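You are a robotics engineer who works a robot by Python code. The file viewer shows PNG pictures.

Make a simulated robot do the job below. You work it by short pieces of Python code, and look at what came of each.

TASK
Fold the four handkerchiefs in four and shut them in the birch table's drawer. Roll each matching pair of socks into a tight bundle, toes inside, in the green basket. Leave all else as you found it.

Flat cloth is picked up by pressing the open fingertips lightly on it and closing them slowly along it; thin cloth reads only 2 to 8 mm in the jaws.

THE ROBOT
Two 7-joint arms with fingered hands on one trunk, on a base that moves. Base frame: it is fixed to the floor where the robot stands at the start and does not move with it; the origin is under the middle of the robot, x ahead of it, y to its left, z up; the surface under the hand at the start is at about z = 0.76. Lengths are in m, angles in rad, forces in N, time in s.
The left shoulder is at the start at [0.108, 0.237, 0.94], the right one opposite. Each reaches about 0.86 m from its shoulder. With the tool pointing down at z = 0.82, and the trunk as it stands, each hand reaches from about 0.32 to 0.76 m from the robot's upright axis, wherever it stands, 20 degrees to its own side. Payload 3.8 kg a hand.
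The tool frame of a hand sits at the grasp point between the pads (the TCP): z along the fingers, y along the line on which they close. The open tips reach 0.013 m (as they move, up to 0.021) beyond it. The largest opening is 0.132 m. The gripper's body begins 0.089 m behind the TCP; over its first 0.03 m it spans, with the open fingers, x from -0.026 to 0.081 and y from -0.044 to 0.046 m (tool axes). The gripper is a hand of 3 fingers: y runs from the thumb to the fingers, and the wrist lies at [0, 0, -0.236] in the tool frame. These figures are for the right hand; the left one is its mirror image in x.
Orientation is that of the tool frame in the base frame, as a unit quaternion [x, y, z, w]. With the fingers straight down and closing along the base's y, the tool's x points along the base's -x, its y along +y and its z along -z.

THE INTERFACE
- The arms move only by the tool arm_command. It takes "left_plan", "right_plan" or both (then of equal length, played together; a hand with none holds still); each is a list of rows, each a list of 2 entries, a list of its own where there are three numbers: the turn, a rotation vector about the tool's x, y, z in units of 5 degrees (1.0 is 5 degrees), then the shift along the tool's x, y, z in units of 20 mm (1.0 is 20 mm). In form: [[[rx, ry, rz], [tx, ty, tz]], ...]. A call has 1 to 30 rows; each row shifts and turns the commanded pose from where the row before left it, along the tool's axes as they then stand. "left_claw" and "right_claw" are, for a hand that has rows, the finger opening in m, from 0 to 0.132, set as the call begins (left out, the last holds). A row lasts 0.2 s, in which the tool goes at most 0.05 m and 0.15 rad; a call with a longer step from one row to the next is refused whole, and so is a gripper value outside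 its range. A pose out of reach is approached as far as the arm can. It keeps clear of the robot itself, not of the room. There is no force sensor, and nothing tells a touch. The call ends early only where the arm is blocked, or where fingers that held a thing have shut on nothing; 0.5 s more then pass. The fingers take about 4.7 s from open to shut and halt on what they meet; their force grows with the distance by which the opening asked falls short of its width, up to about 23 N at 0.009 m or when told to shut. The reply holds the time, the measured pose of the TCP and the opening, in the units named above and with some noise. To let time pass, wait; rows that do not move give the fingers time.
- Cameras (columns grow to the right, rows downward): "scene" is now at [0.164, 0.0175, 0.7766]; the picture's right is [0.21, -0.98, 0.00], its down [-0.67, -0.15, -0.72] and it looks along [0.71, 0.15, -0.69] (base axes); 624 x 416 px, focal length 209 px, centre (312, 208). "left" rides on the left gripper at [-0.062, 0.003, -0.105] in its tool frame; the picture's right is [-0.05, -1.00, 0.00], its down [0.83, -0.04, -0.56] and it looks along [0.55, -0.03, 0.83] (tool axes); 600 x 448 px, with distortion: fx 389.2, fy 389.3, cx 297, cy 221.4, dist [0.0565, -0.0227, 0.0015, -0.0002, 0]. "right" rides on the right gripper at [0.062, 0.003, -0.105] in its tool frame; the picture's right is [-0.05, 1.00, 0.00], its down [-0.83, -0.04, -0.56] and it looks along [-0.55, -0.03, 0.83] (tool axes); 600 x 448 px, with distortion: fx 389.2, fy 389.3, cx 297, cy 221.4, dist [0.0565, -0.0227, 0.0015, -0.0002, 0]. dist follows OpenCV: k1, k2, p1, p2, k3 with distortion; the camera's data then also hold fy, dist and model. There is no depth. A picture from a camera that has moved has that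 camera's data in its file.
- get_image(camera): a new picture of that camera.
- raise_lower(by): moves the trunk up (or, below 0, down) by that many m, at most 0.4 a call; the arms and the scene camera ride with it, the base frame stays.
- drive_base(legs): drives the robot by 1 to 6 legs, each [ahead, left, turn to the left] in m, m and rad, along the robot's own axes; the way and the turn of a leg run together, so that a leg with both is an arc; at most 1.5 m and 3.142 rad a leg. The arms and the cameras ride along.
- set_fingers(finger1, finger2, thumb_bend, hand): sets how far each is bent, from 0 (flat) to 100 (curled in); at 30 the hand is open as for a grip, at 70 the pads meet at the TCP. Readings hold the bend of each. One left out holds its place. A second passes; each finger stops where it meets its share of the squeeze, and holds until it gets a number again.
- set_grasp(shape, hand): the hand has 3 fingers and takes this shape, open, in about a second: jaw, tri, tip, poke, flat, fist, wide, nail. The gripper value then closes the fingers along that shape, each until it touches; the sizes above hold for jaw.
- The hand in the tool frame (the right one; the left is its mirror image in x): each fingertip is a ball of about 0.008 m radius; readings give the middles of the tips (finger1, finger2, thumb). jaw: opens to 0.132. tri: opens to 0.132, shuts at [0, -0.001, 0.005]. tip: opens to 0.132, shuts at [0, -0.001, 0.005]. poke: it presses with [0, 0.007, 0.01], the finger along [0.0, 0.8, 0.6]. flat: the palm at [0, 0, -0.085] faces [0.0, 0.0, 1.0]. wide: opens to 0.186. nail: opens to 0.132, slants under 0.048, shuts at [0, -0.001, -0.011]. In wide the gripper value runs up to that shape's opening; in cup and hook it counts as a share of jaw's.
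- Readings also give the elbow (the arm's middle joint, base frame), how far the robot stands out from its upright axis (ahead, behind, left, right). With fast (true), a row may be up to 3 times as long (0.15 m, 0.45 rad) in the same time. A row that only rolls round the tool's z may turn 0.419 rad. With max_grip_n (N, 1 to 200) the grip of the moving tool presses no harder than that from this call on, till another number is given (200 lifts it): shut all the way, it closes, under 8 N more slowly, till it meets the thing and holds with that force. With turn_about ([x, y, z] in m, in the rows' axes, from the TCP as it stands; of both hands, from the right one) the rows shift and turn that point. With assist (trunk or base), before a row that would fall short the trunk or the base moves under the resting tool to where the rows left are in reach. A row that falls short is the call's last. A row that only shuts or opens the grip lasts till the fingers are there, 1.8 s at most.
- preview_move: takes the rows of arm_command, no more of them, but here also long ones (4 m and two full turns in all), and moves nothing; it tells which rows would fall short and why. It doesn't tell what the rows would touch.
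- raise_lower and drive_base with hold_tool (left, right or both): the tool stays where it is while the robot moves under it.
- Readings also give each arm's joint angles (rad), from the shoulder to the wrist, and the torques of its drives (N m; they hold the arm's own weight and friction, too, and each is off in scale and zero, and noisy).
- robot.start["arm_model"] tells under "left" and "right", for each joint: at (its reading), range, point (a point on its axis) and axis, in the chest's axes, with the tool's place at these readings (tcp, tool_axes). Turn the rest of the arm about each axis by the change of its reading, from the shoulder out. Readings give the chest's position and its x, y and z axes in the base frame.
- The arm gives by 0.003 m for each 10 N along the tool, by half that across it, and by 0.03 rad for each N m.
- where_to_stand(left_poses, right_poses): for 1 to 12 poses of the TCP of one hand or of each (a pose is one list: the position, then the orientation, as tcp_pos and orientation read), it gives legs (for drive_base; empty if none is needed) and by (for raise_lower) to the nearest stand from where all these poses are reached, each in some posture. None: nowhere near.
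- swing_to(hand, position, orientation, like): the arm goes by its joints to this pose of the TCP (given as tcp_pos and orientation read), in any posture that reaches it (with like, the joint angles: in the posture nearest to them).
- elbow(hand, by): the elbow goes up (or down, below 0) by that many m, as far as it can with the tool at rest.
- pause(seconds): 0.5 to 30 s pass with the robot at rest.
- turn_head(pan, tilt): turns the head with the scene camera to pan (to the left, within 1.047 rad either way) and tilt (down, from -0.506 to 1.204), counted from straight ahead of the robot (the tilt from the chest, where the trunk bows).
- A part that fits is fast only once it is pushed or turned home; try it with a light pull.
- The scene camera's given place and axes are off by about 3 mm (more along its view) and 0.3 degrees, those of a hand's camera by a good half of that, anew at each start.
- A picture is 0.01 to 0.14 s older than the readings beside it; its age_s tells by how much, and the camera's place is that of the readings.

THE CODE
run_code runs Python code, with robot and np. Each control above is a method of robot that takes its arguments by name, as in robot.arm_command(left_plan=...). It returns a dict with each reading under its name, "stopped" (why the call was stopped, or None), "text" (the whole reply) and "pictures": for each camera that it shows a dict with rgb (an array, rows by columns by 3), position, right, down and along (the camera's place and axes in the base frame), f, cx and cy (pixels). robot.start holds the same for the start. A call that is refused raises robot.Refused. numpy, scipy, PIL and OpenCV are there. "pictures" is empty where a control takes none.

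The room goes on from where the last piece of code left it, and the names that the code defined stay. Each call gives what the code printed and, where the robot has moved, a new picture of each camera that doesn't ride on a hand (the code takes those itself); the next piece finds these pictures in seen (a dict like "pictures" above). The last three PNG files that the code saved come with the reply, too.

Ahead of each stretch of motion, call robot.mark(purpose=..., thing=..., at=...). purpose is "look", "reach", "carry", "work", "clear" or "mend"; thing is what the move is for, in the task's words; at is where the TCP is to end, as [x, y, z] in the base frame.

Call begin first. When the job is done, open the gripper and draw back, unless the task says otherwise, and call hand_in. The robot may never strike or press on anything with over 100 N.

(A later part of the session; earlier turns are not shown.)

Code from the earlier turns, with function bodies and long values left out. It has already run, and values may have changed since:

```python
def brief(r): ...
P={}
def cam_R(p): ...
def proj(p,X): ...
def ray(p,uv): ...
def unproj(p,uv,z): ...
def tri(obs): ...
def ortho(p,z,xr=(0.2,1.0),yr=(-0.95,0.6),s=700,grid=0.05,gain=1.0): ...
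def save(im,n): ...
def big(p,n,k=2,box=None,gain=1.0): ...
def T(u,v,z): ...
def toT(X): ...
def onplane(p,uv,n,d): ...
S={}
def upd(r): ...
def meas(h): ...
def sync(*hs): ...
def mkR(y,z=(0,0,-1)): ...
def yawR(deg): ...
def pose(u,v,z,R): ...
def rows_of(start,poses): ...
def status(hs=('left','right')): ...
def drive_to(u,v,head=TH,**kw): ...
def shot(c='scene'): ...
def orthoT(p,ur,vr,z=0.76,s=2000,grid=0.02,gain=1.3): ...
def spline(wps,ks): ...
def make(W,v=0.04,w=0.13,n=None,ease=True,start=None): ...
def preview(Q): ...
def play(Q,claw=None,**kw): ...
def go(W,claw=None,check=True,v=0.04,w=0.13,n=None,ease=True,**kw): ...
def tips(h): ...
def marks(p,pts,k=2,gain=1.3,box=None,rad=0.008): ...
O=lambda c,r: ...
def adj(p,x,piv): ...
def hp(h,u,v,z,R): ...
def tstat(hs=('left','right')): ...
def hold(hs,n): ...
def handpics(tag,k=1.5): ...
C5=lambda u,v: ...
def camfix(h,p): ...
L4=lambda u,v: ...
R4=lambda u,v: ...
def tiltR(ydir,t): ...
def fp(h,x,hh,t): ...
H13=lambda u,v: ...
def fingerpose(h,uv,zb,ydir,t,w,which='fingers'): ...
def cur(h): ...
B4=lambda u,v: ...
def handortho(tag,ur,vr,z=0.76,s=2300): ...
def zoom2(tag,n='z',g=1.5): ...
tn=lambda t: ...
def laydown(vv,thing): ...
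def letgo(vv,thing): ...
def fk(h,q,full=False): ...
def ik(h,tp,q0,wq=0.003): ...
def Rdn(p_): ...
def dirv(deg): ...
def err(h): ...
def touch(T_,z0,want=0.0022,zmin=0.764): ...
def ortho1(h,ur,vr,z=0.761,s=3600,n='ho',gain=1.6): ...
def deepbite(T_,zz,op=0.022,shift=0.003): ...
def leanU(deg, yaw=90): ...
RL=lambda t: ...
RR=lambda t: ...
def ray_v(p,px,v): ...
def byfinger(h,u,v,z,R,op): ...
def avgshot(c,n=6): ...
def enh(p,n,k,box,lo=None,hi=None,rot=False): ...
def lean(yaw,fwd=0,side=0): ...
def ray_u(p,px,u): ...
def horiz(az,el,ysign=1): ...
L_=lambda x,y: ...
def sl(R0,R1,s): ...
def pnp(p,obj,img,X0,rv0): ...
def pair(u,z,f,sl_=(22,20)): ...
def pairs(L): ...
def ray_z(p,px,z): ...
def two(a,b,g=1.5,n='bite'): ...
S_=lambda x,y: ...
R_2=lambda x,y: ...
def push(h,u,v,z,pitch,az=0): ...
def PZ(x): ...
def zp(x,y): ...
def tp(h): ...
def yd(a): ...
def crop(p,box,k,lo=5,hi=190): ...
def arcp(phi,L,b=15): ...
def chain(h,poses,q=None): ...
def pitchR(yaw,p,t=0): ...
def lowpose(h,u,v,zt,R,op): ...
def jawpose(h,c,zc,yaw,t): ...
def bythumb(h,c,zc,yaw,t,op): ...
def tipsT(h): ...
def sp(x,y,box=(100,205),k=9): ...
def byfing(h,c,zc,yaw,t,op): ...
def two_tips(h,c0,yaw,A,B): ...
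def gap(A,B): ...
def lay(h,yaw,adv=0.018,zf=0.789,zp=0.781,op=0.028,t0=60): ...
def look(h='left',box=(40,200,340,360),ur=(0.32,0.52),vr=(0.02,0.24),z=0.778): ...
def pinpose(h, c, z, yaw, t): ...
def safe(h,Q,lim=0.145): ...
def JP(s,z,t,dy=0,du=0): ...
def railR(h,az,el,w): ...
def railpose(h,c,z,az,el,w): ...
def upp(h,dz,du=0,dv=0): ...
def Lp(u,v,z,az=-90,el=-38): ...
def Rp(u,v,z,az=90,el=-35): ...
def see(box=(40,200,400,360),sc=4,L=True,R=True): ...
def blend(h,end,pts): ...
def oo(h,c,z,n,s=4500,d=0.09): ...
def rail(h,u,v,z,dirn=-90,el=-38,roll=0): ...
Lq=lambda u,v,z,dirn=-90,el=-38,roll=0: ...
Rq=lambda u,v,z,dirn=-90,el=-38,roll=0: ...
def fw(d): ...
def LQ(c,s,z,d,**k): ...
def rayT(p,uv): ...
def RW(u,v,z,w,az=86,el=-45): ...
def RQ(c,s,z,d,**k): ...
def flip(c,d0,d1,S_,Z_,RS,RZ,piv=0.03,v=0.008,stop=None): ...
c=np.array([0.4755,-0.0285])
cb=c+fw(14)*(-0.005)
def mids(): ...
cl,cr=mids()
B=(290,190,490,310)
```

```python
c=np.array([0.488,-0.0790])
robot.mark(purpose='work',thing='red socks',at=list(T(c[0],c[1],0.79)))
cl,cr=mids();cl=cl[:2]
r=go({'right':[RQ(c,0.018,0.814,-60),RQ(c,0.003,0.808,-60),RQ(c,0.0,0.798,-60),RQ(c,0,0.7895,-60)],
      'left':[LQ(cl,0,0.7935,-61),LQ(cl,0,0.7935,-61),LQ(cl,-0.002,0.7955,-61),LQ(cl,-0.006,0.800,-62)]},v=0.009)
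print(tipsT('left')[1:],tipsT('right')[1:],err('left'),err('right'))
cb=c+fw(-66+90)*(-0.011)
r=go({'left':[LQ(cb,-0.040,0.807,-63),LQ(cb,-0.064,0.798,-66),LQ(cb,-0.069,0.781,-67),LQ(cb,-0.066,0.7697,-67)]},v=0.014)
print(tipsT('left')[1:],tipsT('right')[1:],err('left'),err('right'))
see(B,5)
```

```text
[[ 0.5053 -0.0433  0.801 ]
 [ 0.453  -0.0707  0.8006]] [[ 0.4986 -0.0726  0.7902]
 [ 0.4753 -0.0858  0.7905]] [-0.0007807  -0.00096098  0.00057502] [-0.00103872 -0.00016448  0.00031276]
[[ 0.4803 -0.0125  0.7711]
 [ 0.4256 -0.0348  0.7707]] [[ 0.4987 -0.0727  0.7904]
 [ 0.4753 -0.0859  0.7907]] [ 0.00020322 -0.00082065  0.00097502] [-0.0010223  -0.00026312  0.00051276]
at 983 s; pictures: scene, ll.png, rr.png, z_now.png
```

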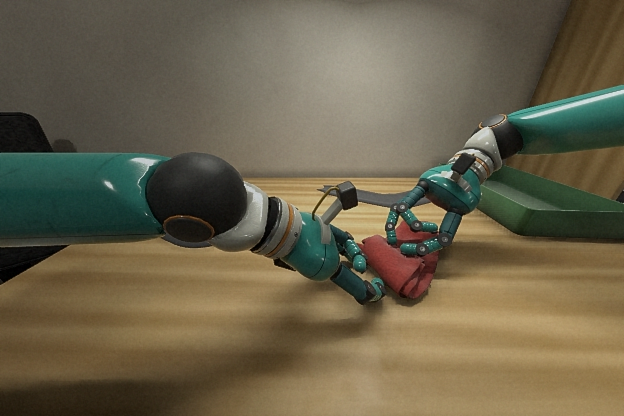

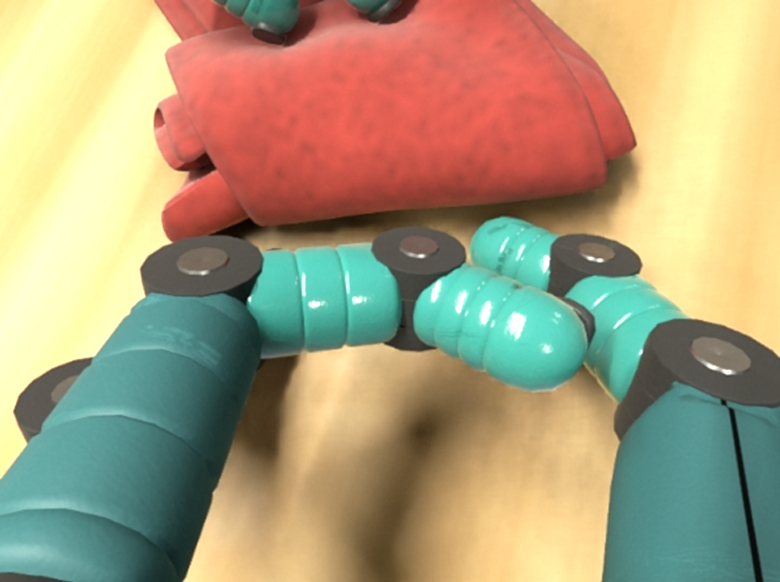

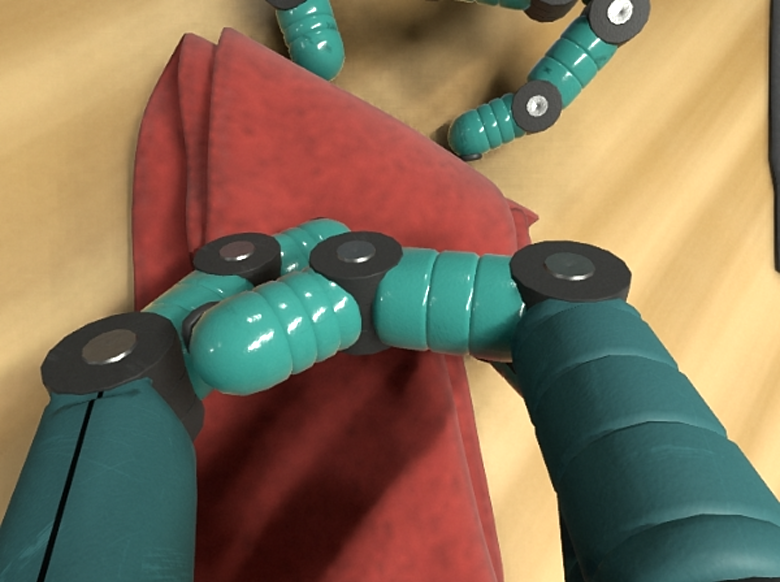

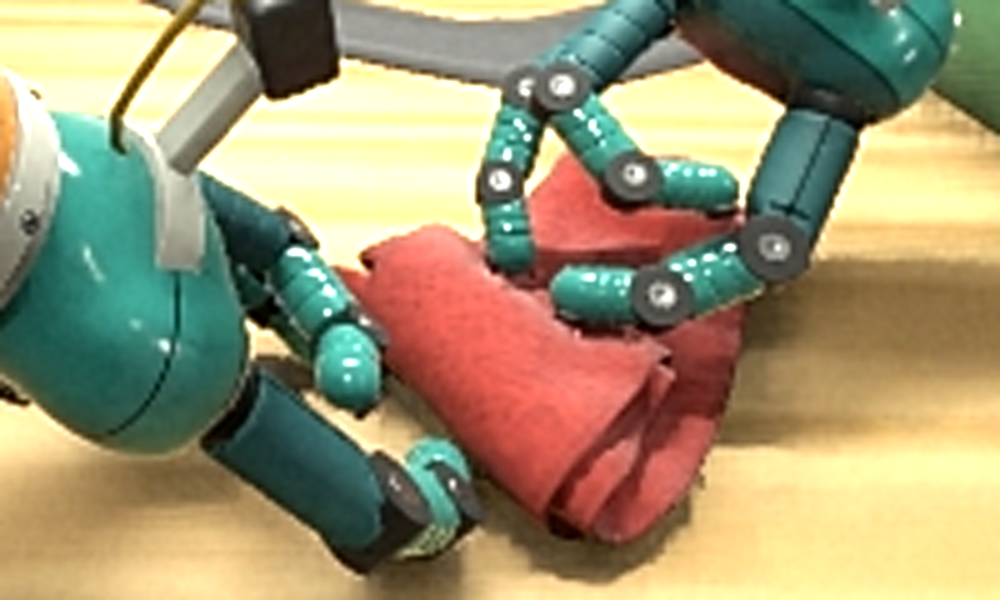

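```python
oo('left',(0.48,-0.06),0.778,'o_l',4000,0.11)
oo('right',(0.50,-0.09),0.775,'o_r',3500,0.125)
```

```text
at 983 s; pictures: o_l.png, o_r.png
```

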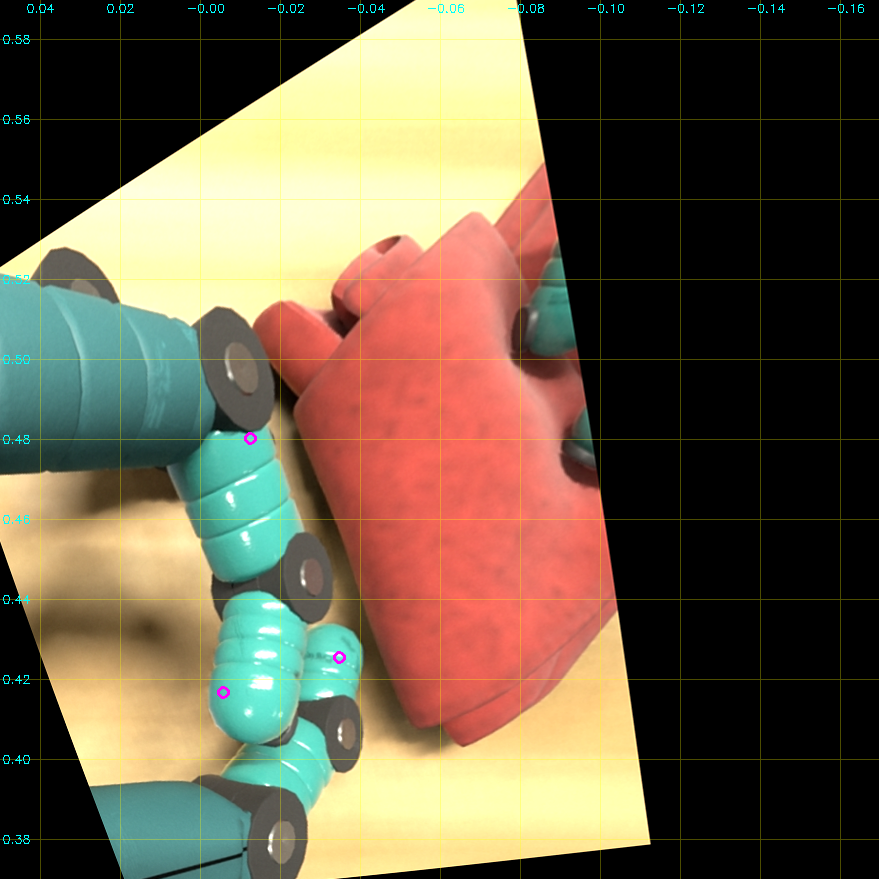

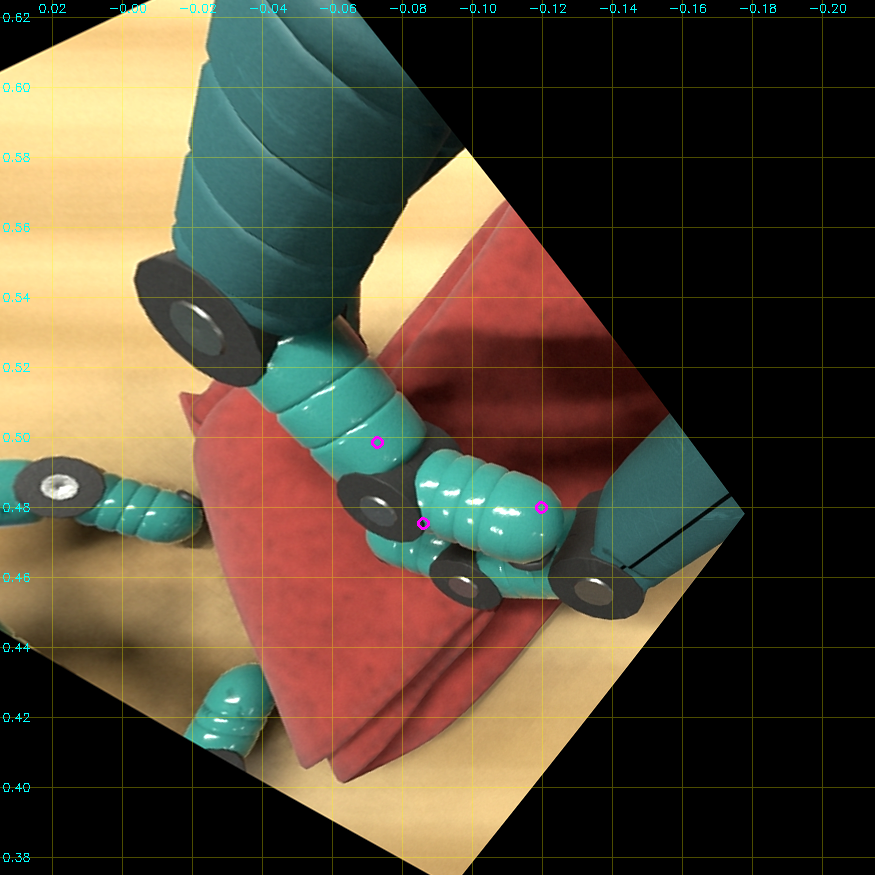

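```python
robot.mark(purpose='work',thing='red socks',at=list(T(0.495,-0.105,0.805)))
cb=c+fw(23)*(-0.009)
flip(cb,-68,-55,[-0.050,-0.042,-0.033,-0.022,-0.008,0.006,0.017],[0.7697,0.776,0.787,0.798,0.806,0.8085,0.8075],
     [None,None,None,0.004,0.020,0.037,0.056],[0,0,0,0.7905,0.788,0.787,0.789],piv=0.03)
see(B,5)
```

```text
[[ 0.5176 -0.0853  0.8094]
 [ 0.4689 -0.1187  0.809 ]] [[ 0.5259 -0.1285  0.7898]
 [ 0.5026 -0.1417  0.79  ]] [-2.73568734e-05  3.80093444e-04  1.47501871e-03] [-0.00087008 -0.00069136  0.00031276]
at 987 s; pictures: scene, ll.png, rr.png, z_now.png
```

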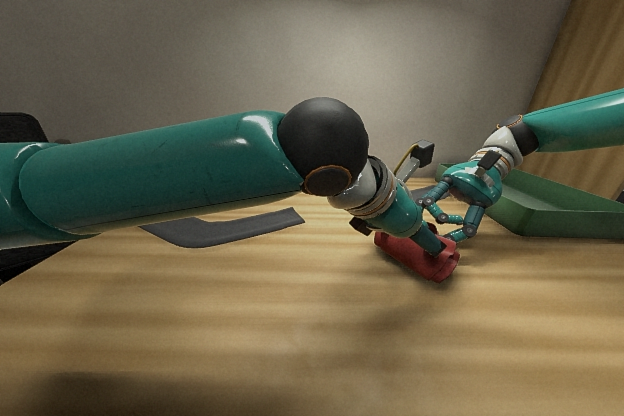

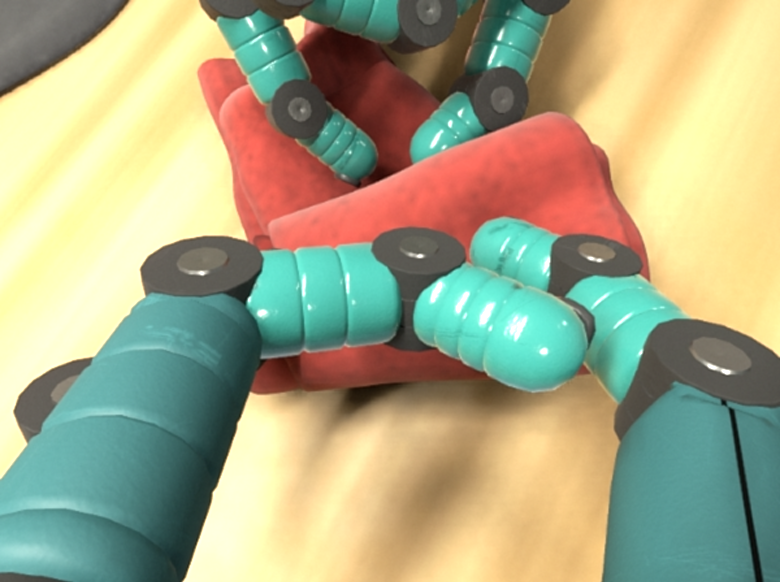

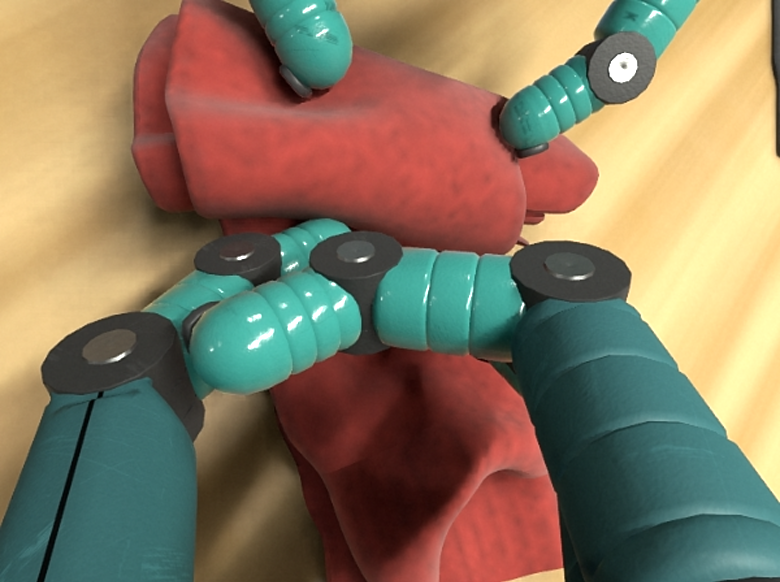

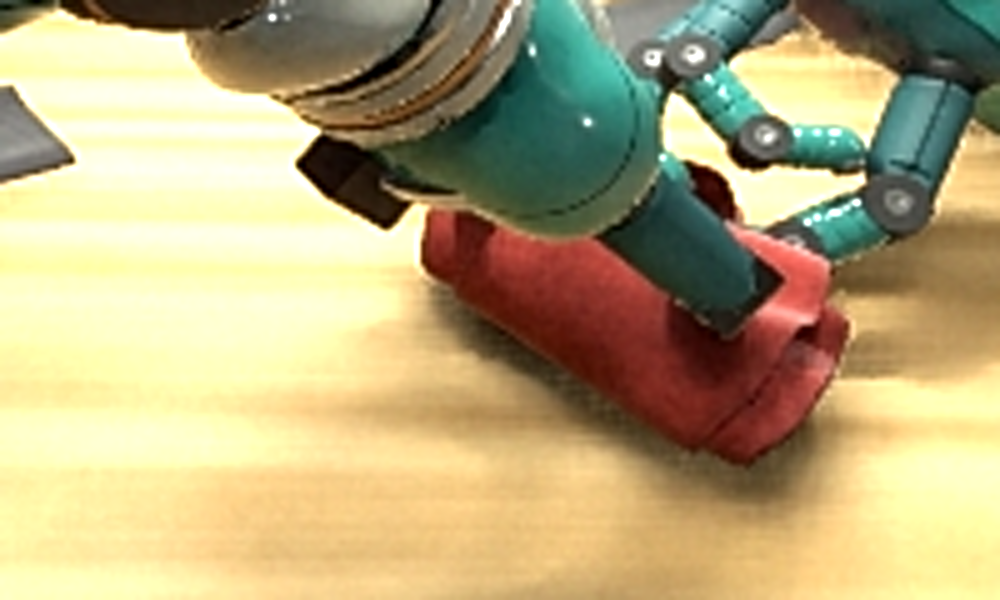

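```python
cl,cr=mids();print(cl,cr)
robot.mark(purpose='work',thing='red socks',at=list(T(0.497,-0.107,0.798)))
r=go({'left':[LQ(cl[:2],0.003,0.805,-54),LQ(cl[:2],0.005,0.800,-52),LQ(cl[:2],0.006,0.7965,-51)],'right':[RQ(cr[:2],0.012,0.791,-52),RQ(cr[:2],0.022,0.799,-51),RQ(cr[:2],0.026,0.816,-50)]},v=0.008)
print(tipsT('left')[1:],tipsT('right')[1:],err('left'),err('right'))
oo('right',(0.52,-0.13),0.781,'o_r',4000,0.11)
oo('left',(0.52,-0.13),0.781,'o_l',4000,0.11)
P['a2']=avgshot('right',2);big(P['a2'],'rr',1.3,gain=1.4)
```

```text
[ 0.49325 -0.102    0.8092 ] [ 0.51425 -0.1351   0.7899 ]
[[ 0.5211 -0.0881  0.7978]
 [ 0.4746 -0.1245  0.7974]] [[ 0.5418 -0.149   0.8175]
 [ 0.5185 -0.1622  0.8177]] [0.00021122 0.00033942 0.00087502] [-0.00087933 -0.00050349  0.00101276]
at 989 s; pictures: scene, o_r.png, o_l.png, rr.png
```

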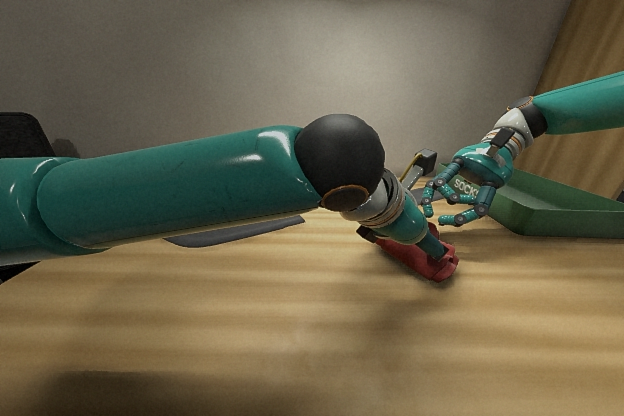

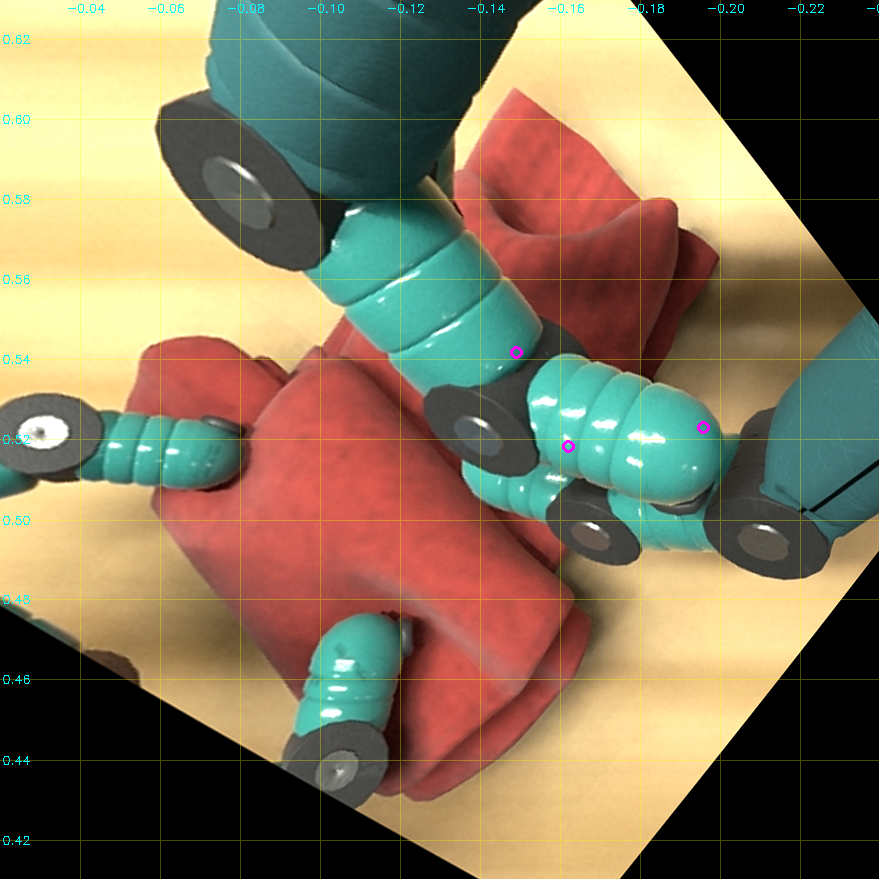

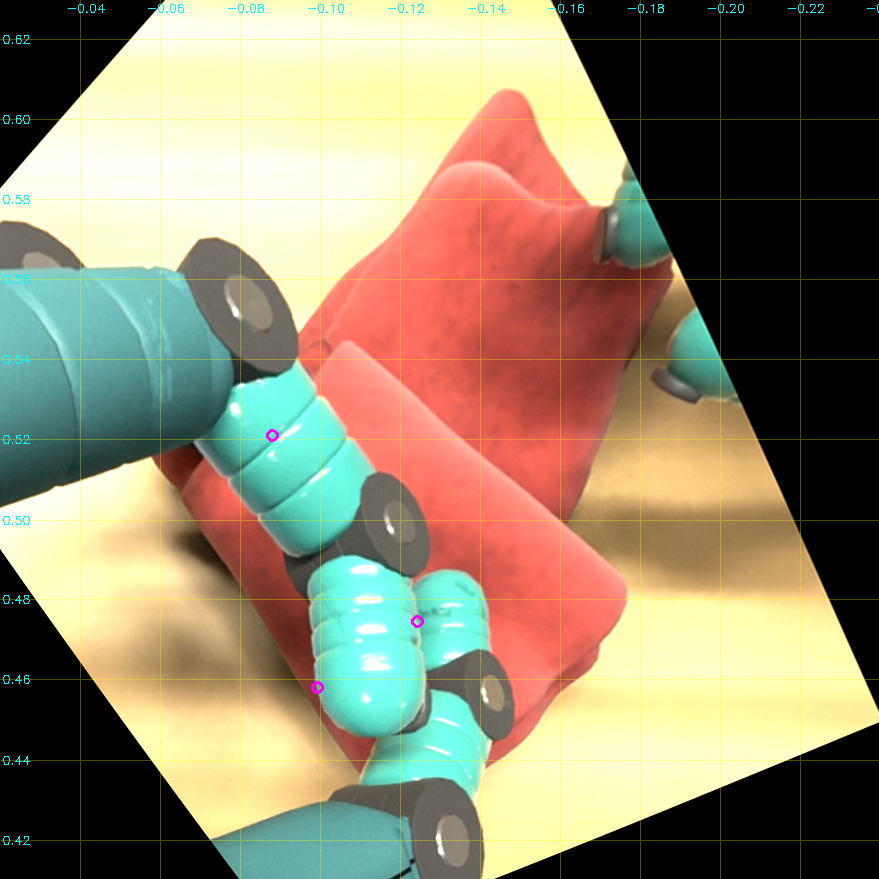

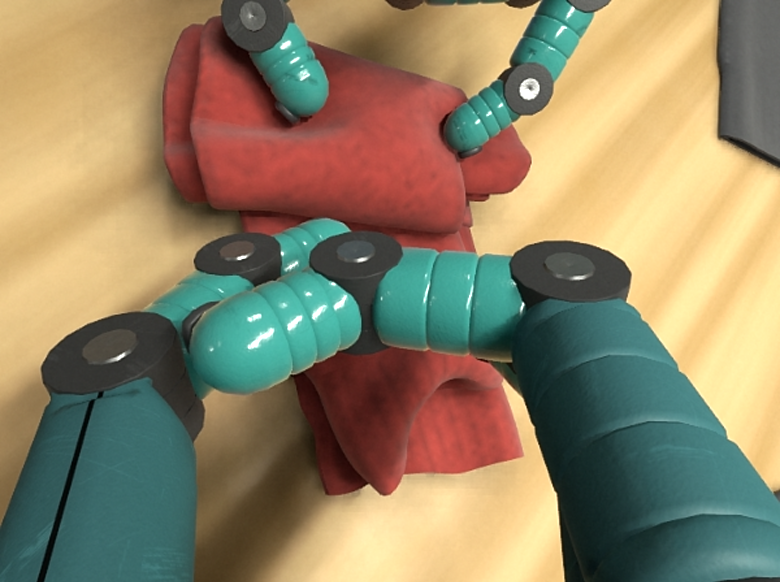

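```python
c=np.array([0.5045,-0.1215])
robot.mark(purpose='work',thing='red socks',at=list(T(c[0],c[1],0.792)))
cl,cr=mids();cl=cl[:2]
r=go({'right':[RQ(c,0.022,0.819,-50),RQ(c,0.005,0.812,-50),RQ(c,0.001,0.802,-50),RQ(c,0,0.7925,-50)],
      'left':[LQ(cl,0,0.797,-51),LQ(cl,-0.001,0.797,-51),LQ(cl,-0.004,0.799,-51),LQ(cl,-0.009,0.804,-52)]},v=0.009)
print(tipsT('left')[1:],tipsT('right')[1:],err('left'),err('right'))
cb=c+fw(-54+90)*(-0.006)
r=go({'left':[LQ(cb,-0.042,0.811,-52),LQ(cb,-0.066,0.801,-54),LQ(cb,-0.071,0.782,-54),LQ(cb,-0.068,0.7697,-54)]},v=0.014)
print(tipsT('left')[1:],tipsT('right')[1:],err('left'),err('right'))
oo('left',(0.50,-0.10),0.778,'o_l',4000,0.11)
see(B,5,L=False)
```

```text
[[ 0.5167 -0.0818  0.8059]
 [ 0.4697 -0.1176  0.8055]] [[ 0.5154 -0.1157  0.794 ]
 [ 0.4922 -0.1291  0.7942]] [ 0.00028015 -0.00049318  0.00147502] [-0.00072998 -0.00078995  0.00101276]
[[ 0.4841 -0.0532  0.7714]
 [ 0.4359 -0.0873  0.7711]] [[ 0.5153 -0.1157  0.7939]
 [ 0.4921 -0.1291  0.7942]] [-0.00026709 -0.00024451  0.00127502] [-0.00082862 -0.00080636  0.00101276]
at 994 s; pictures: scene, o_l.png, rr.png, z_now.png
```

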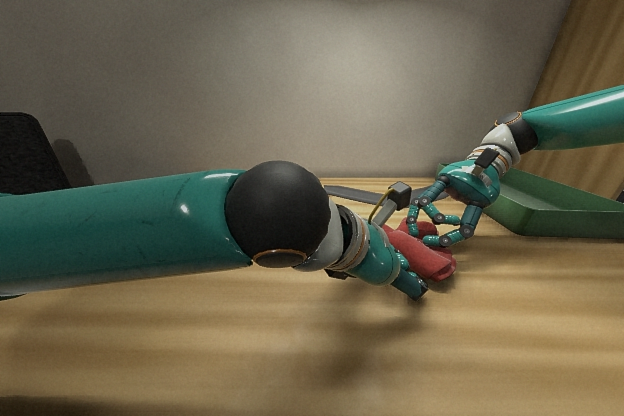

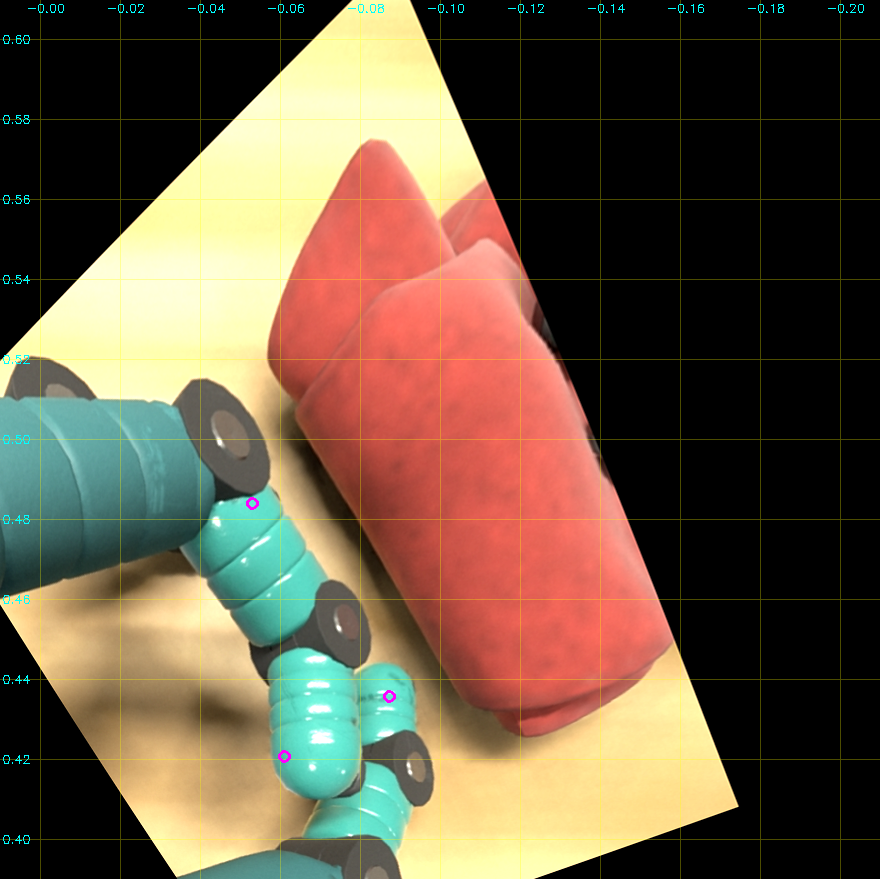

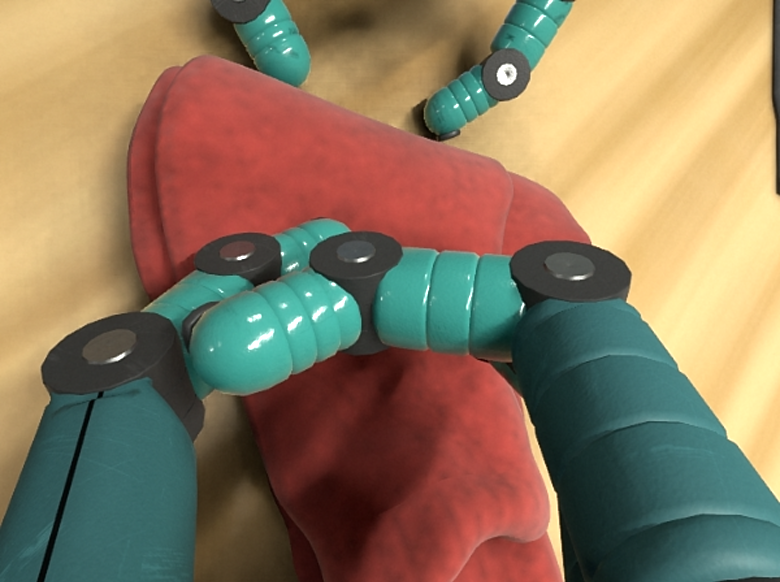

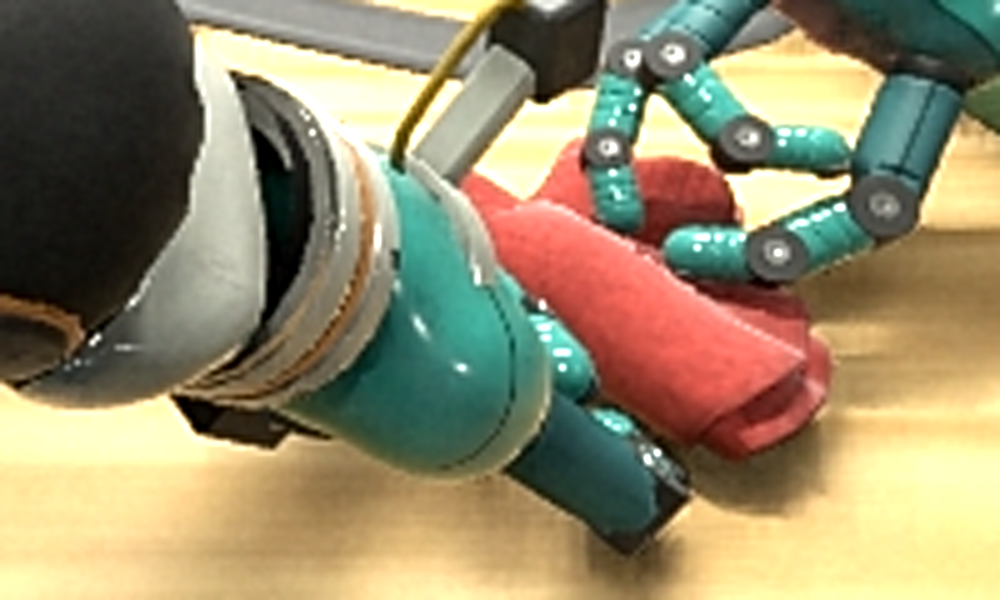

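```python
robot.mark(purpose='work',thing='red socks',at=list(T(0.52,-0.14,0.807)))
cb=c+fw(36)*(-0.004)
flip(cb,-55,-43,[-0.049,-0.041,-0.032,-0.021,-0.007,0.007,0.019],[0.7697,0.776,0.787,0.799,0.8075,0.8105,0.8095],
     [None,None,None,0.004,0.021,0.039,0.059],[0,0,0,0.7935,0.791,0.790,0.792],piv=0.03)
see((320,180,520,300),5)
```

```text
[[ 0.5398 -0.1202  0.8112]
 [ 0.4984 -0.1632  0.8102]] [[ 0.559  -0.1623  0.7936]
 [ 0.5358 -0.1756  0.7938]] [-4.70033169e-04 -8.58285512e-05  1.17501871e-03] [-1.21911642e-03 -5.11818033e-05  1.11275580e-03]
at 999 s; pictures: scene, ll.png, rr.png, z_now.png
```

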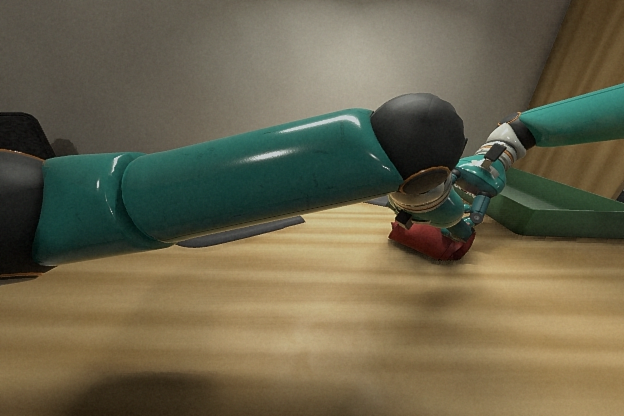

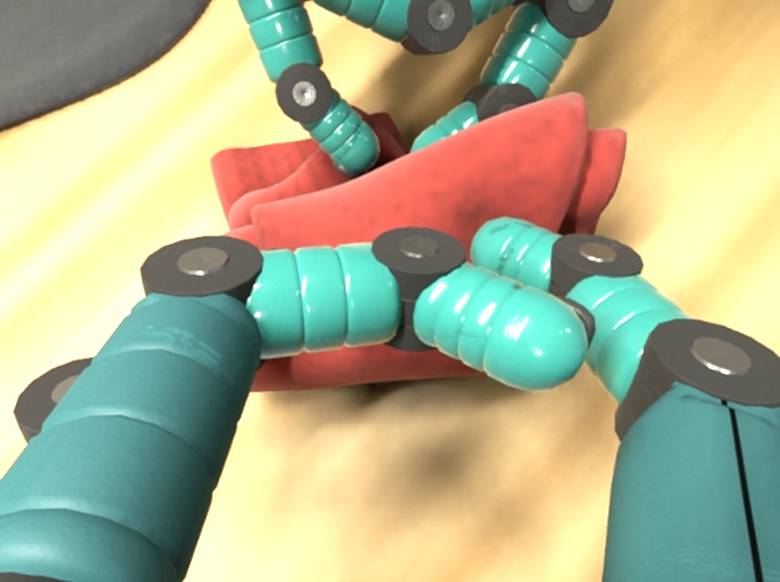

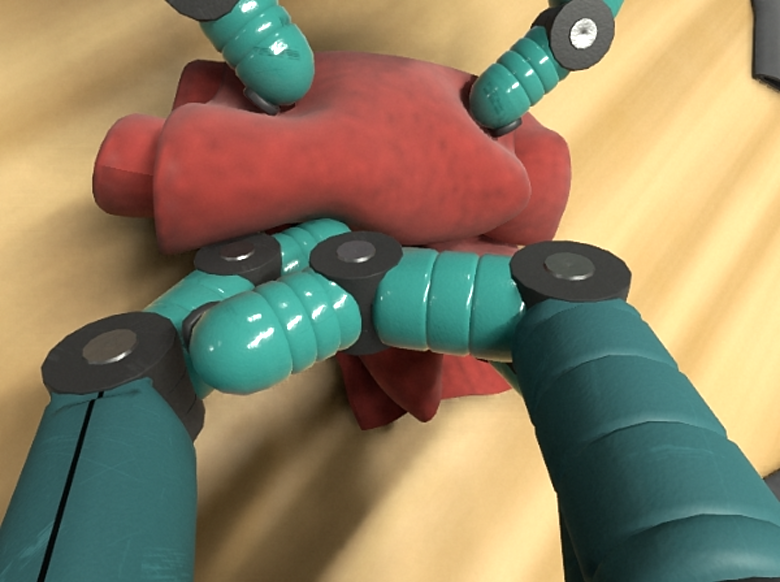

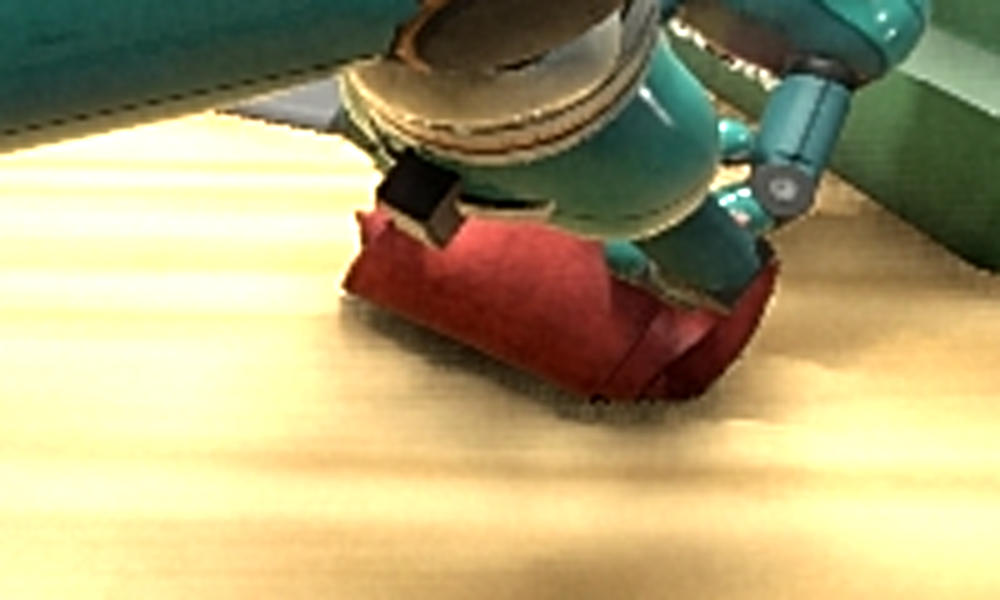

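```python
cl,cr=mids();print(cl,cr)
robot.mark(purpose='work',thing='red socks',at=list(T(0.524,-0.146,0.80)))
r=go({'left':[LQ(cl[:2],0.003,0.807,-42),LQ(cl[:2],0.006,0.802,-41),LQ(cl[:2],0.008,0.7975,-40)],'right':[RQ(cr[:2],0.013,0.794,-40),RQ(cr[:2],0.025,0.803,-40),RQ(cr[:2],0.030,0.825,-40)]},v=0.008)
print(tipsT('left')[1:],tipsT('right')[1:],err('left'),err('right'))
oo('right',(0.545,-0.15),0.785,'o_r',4000,0.11)
oo('left',(0.545,-0.15),0.785,'o_l',4000,0.11)
P['a2']=avgshot('right',2);big(P['a2'],'rr',1.3,gain=1.4)
```

```text
[ 0.5191 -0.1417  0.8107] [ 0.5474  -0.16895  0.7937 ]
[[ 0.5447 -0.1243  0.7995]
 [ 0.506  -0.1677  0.7983]] [[ 0.5808 -0.1822  0.8266]
 [ 0.5576 -0.1955  0.8269]] [-4.03058951e-04  4.40966781e-05  1.47501871e-03] [-0.00121125 -0.00052046  0.00121276]
at 1002 s; pictures: scene, o_r.png, o_l.png, rr.png
```

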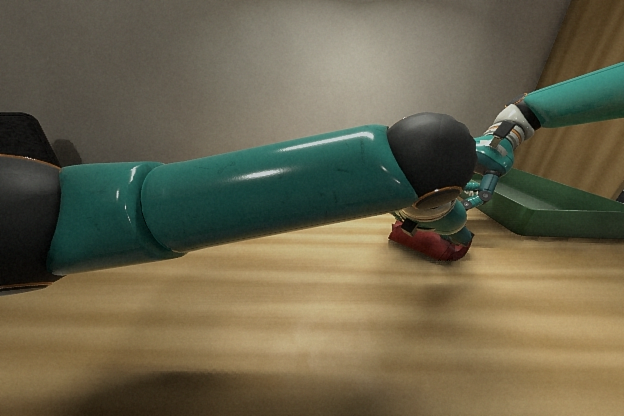

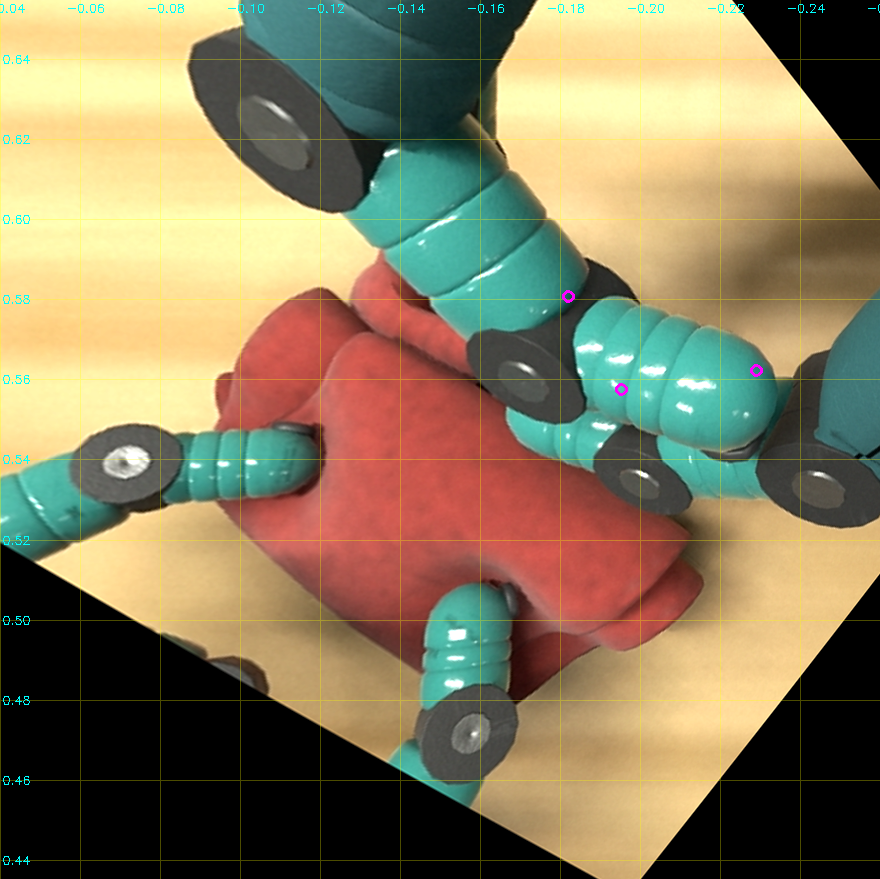

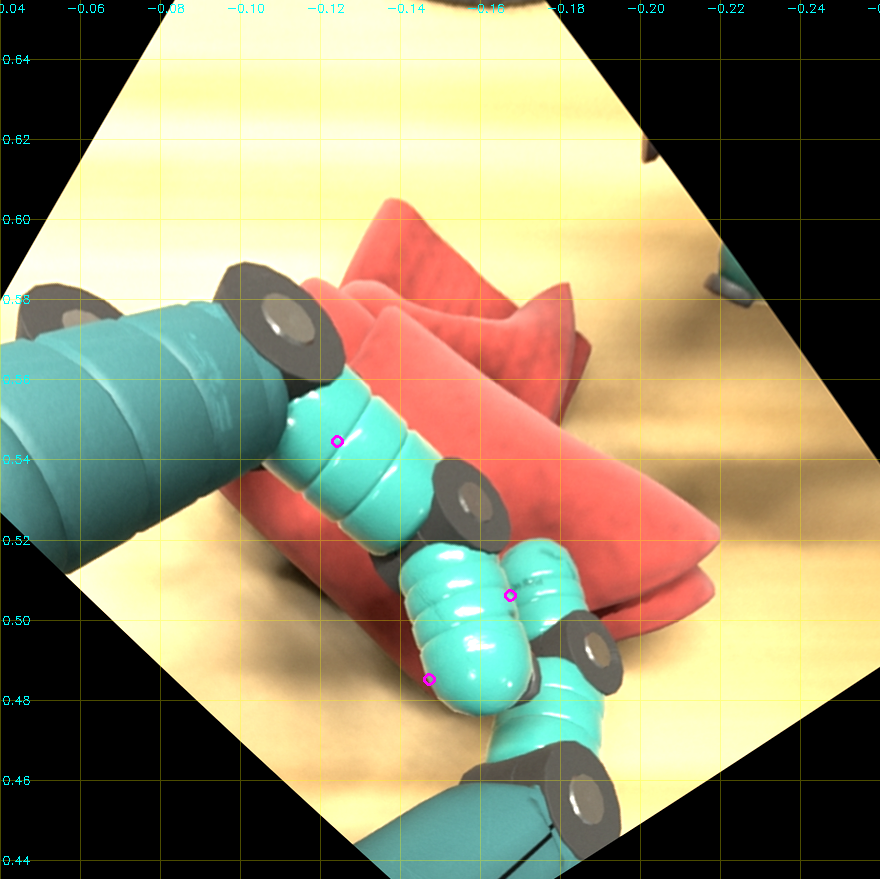

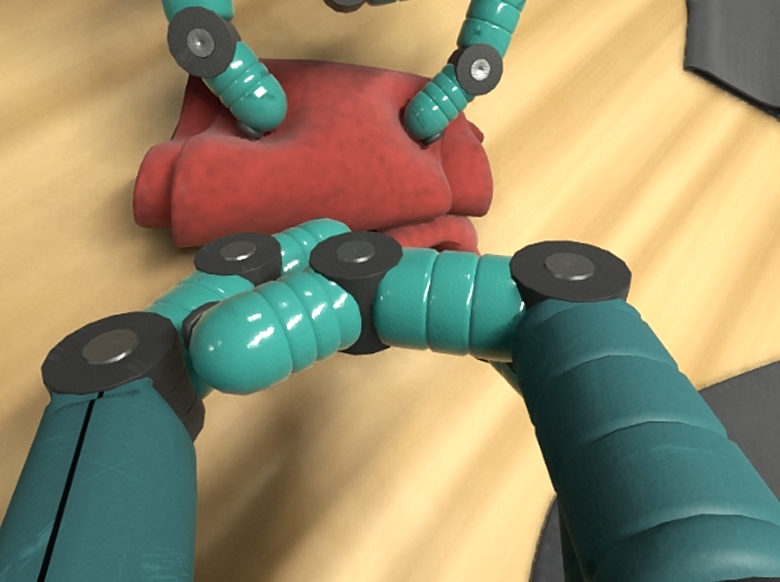

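```python
c=np.array([0.5375,-0.158])
def RQ2(c,s,z,d,dr): p=np.array(c)+fw(d)*s;return Rq(p[0],p[1],z,dr)
for dr in (-62,-55,-48):
    print(dr,preview(make({'right':[RQ2(c,0.005,0.812,-36,dr),RQ2(c,0,0.7935,-36,dr),RQ2(c,0.06,0.792,-34,dr),RQ2(c,0.085,0.82,-34,dr)]},0.04,0.13,None,True))[:200])
print(preview(make({'left':[LQ(c,-0.04,0.81,-40),LQ(c,-0.07,0.77,-40),LQ(c,-0.01,0.81,-35),LQ(c,0.03,0.80,-33)]},0.04,0.13,None,True))[:300])
print({k:v for k,v in S.items() if 'joint' in k or 'elbow' in k} if isinstance(S,dict) else type(S))
print([(round(j['range'][0],2),round(j['range'][1],2)) for j in robot.start['arm_model']['right']['joints']] if 'joints' in robot.start['arm_model']['right'] else robot.start['arm_model']['right'])
```

```text
-62 right hand would fall short: row 5, 6 (row 5: the arm is stretched; short by 0.019 m and 0.0 rad; the last pose is in reach with the trunk moved by -0.1 m; with assist the robot looks for a place from
-55 right hand would fall short: row 4, 5, 6 (row 4: the arm is stretched; short by 0.004 m and 0.0 rad; the last pose is in reach with the trunk moved by -0.15 m; with assist the robot looks for a place 
-48 right hand would fall short: row 4, 5, 6 (row 4: the arm is stretched; short by 0.007 m and 0.0 rad; no clear posture reaches the last pose from here; it does with the base 0.1 m ahead and 0.0 to the 
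every row is in reach
left fingertips at the last pose, as now bent (base frame): [[0.484, -0.265, 0.838], [0.543, -0.245, 0.798], [0.504, -0.288, 0.798]]
{'left_joint angles': [1.243, 0.18, -1.108, 1.621, 0.15, -1.154, 2.265], 'left_joint torques': [11.55, -0.6, 4.7, 4.76, -0.34, 0.34, 0.03], 'left_elbow': [0.375, 0.202, 0.913], 'right_joint angles': [1.487, 0.881, -1.199, 0.567, 2.351, -1.784, -0.976], 'right_joint torques': [14.94, 6.69, 3.87, 0.14, 0.62, -0.43, 0.01], 'right_elbow': [0.3069, -0.387, 1.053], "left joints allow a turn about the tool's z of": [6.283, -1.396], "right joints allow a turn about the tool's z of": [4.014, -2.094]}
{'at': [2.35253, 0.9814, -1.21719, 1.9607, 1.90415, -1.69873, -0.02304], 'range': [[-1.15192, 2.96706], [-0.40143, 2.56563], [-2.56563, 2.56563], [0.03491, 2.51327], [-2.86234, 2.86234], [-2.00713, 2.00713], [-3.00197, 3.00197]], 'point': [[0.02, -0.1739, 0.0], [0.0345, -0.2326, 0.0332], [0.0878, -0.2752, 0.1018], [0.2174, -0.3481, 0.2741], [0.2299, -0.2557, 0.3093], [0.2203, -0.0549, 0.3328], [0.2524, -0.0552, 0.2882]], 'axis': [[0.0, -0.9553, 0.2955], [0.7045, -0.2097, -0.678], [0.5512, -0.44, 0.7089], [-0.8157, -0.1057, 0.5687], [-0.0474, 0.9921, 0.1164], [0.8117, -0.0297, 0.5833], [0.5834, -0.0054, -0.8121]], 'slides': [False, False, False, False, False, False, False], 'tcp': [0.3582, -0.0562, 0.1409], 'tool_axes': [[-0.8121, 0.0067, -0.5835], [0.0086, 1.0, -0.0005], [0.5834, -0.0054, -0.8121]]}
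at 1002 s; pictures: scene
```

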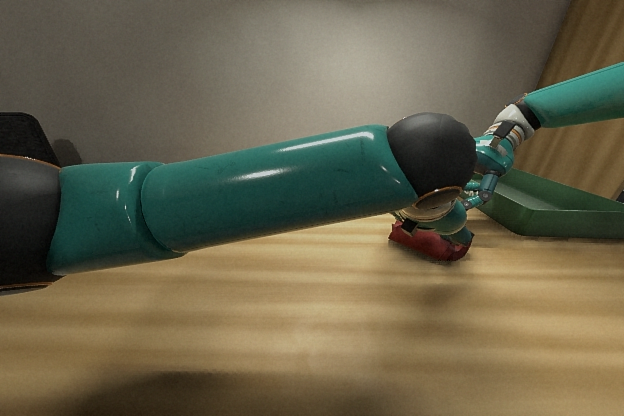

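```python
robot.mark(purpose='work',thing='red socks',at=list(T(0.525,-0.146,0.799)))
r=drive_to(0.022,-0.15,hold_tool='both')
print(tipsT('left')[1:],tipsT('right')[1:],err('left'),err('right'))
print({k:v for k,v in S.items() if 'joint a' in k or 'elbow' in k or 'base' in k})
P['a2']=avgshot('right',2);big(P['a2'],'rr',1.3,gain=1.4)
```

```text
base uv [ 0.025 -0.157  0.   ] head -0.1
[[ 0.5447 -0.1289  0.7993]
 [ 0.5064 -0.1726  0.7983]] [[ 0.5809 -0.1863  0.8264]
 [ 0.5577 -0.1995  0.8267]] [0. 0. 0.] [0. 0. 0.]
{'left_joint angles': [1.018, 0.792, -1.011, 2.122, 0.286, -1.021, 2.213], 'left_elbow': [0.333, 0.196, 0.933], 'right_joint angles': [1.548, 0.723, -1.236, 0.948, 2.358, -1.381, -0.592], 'right_elbow': [0.3049, -0.554, 1.0469]}
at 1007 s; pictures: scene, rr.png
```

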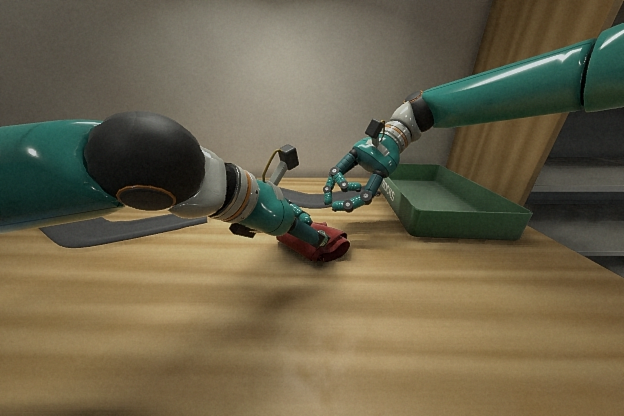

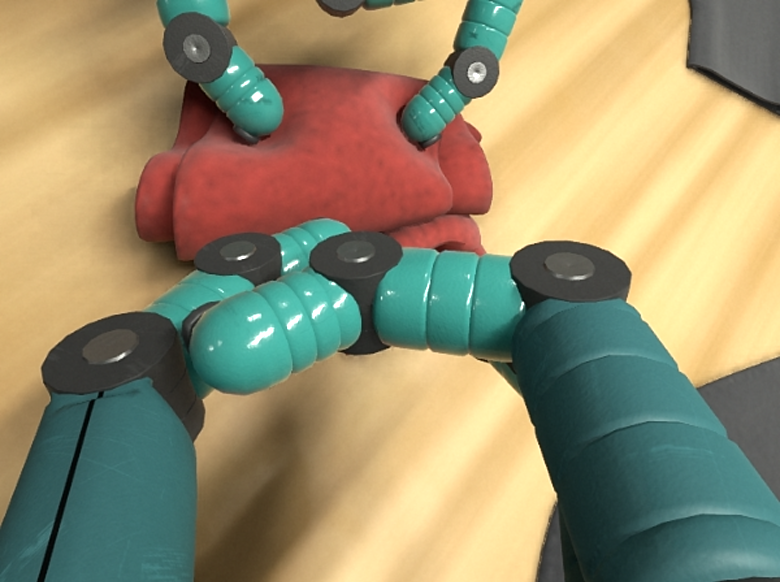

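```python
c=np.array([0.5375,-0.163])
for dr in (-55,-48,-42):
    print(dr,preview(make({'right':[RQ2(c,0.005,0.812,-36,dr),RQ2(c,0,0.7935,-36,dr),RQ2(c,0.06,0.792,-34,dr),RQ2(c,0.085,0.82,-34,dr)]},0.04,0.13,None,True))[:200])
oo('right',(0.545,-0.15),0.785,'o_r',4000,0.11)
oo('left',(0.545,-0.15),0.785,'o_l',4000,0.11)
B=(250,190,400,280);see(B,6,L=False,R=False)
```

```text
-55 right hand would fall short: row 5, 6 (row 5: the arm is stretched; short by 0.007 m and 0.0 rad; the last pose is in reach with the trunk moved by -0.05 m; with assist the robot looks for a place fro
-48 right hand would fall short: row 5, 6 (row 5: the arm is stretched; short by 0.025 m and 0.0 rad; the last pose is in reach with the trunk moved by -0.1 m; with assist the robot looks for a place from
-42 right hand would fall short: row 5, 6, 7 (row 5: the arm is stretched; short by 0.009 m and 0.0 rad; the last pose is in reach with the trunk moved by -0.15 m; with assist the robot looks for a place
at 1007 s; pictures: scene, o_r.png, o_l.png, z_now.png
```

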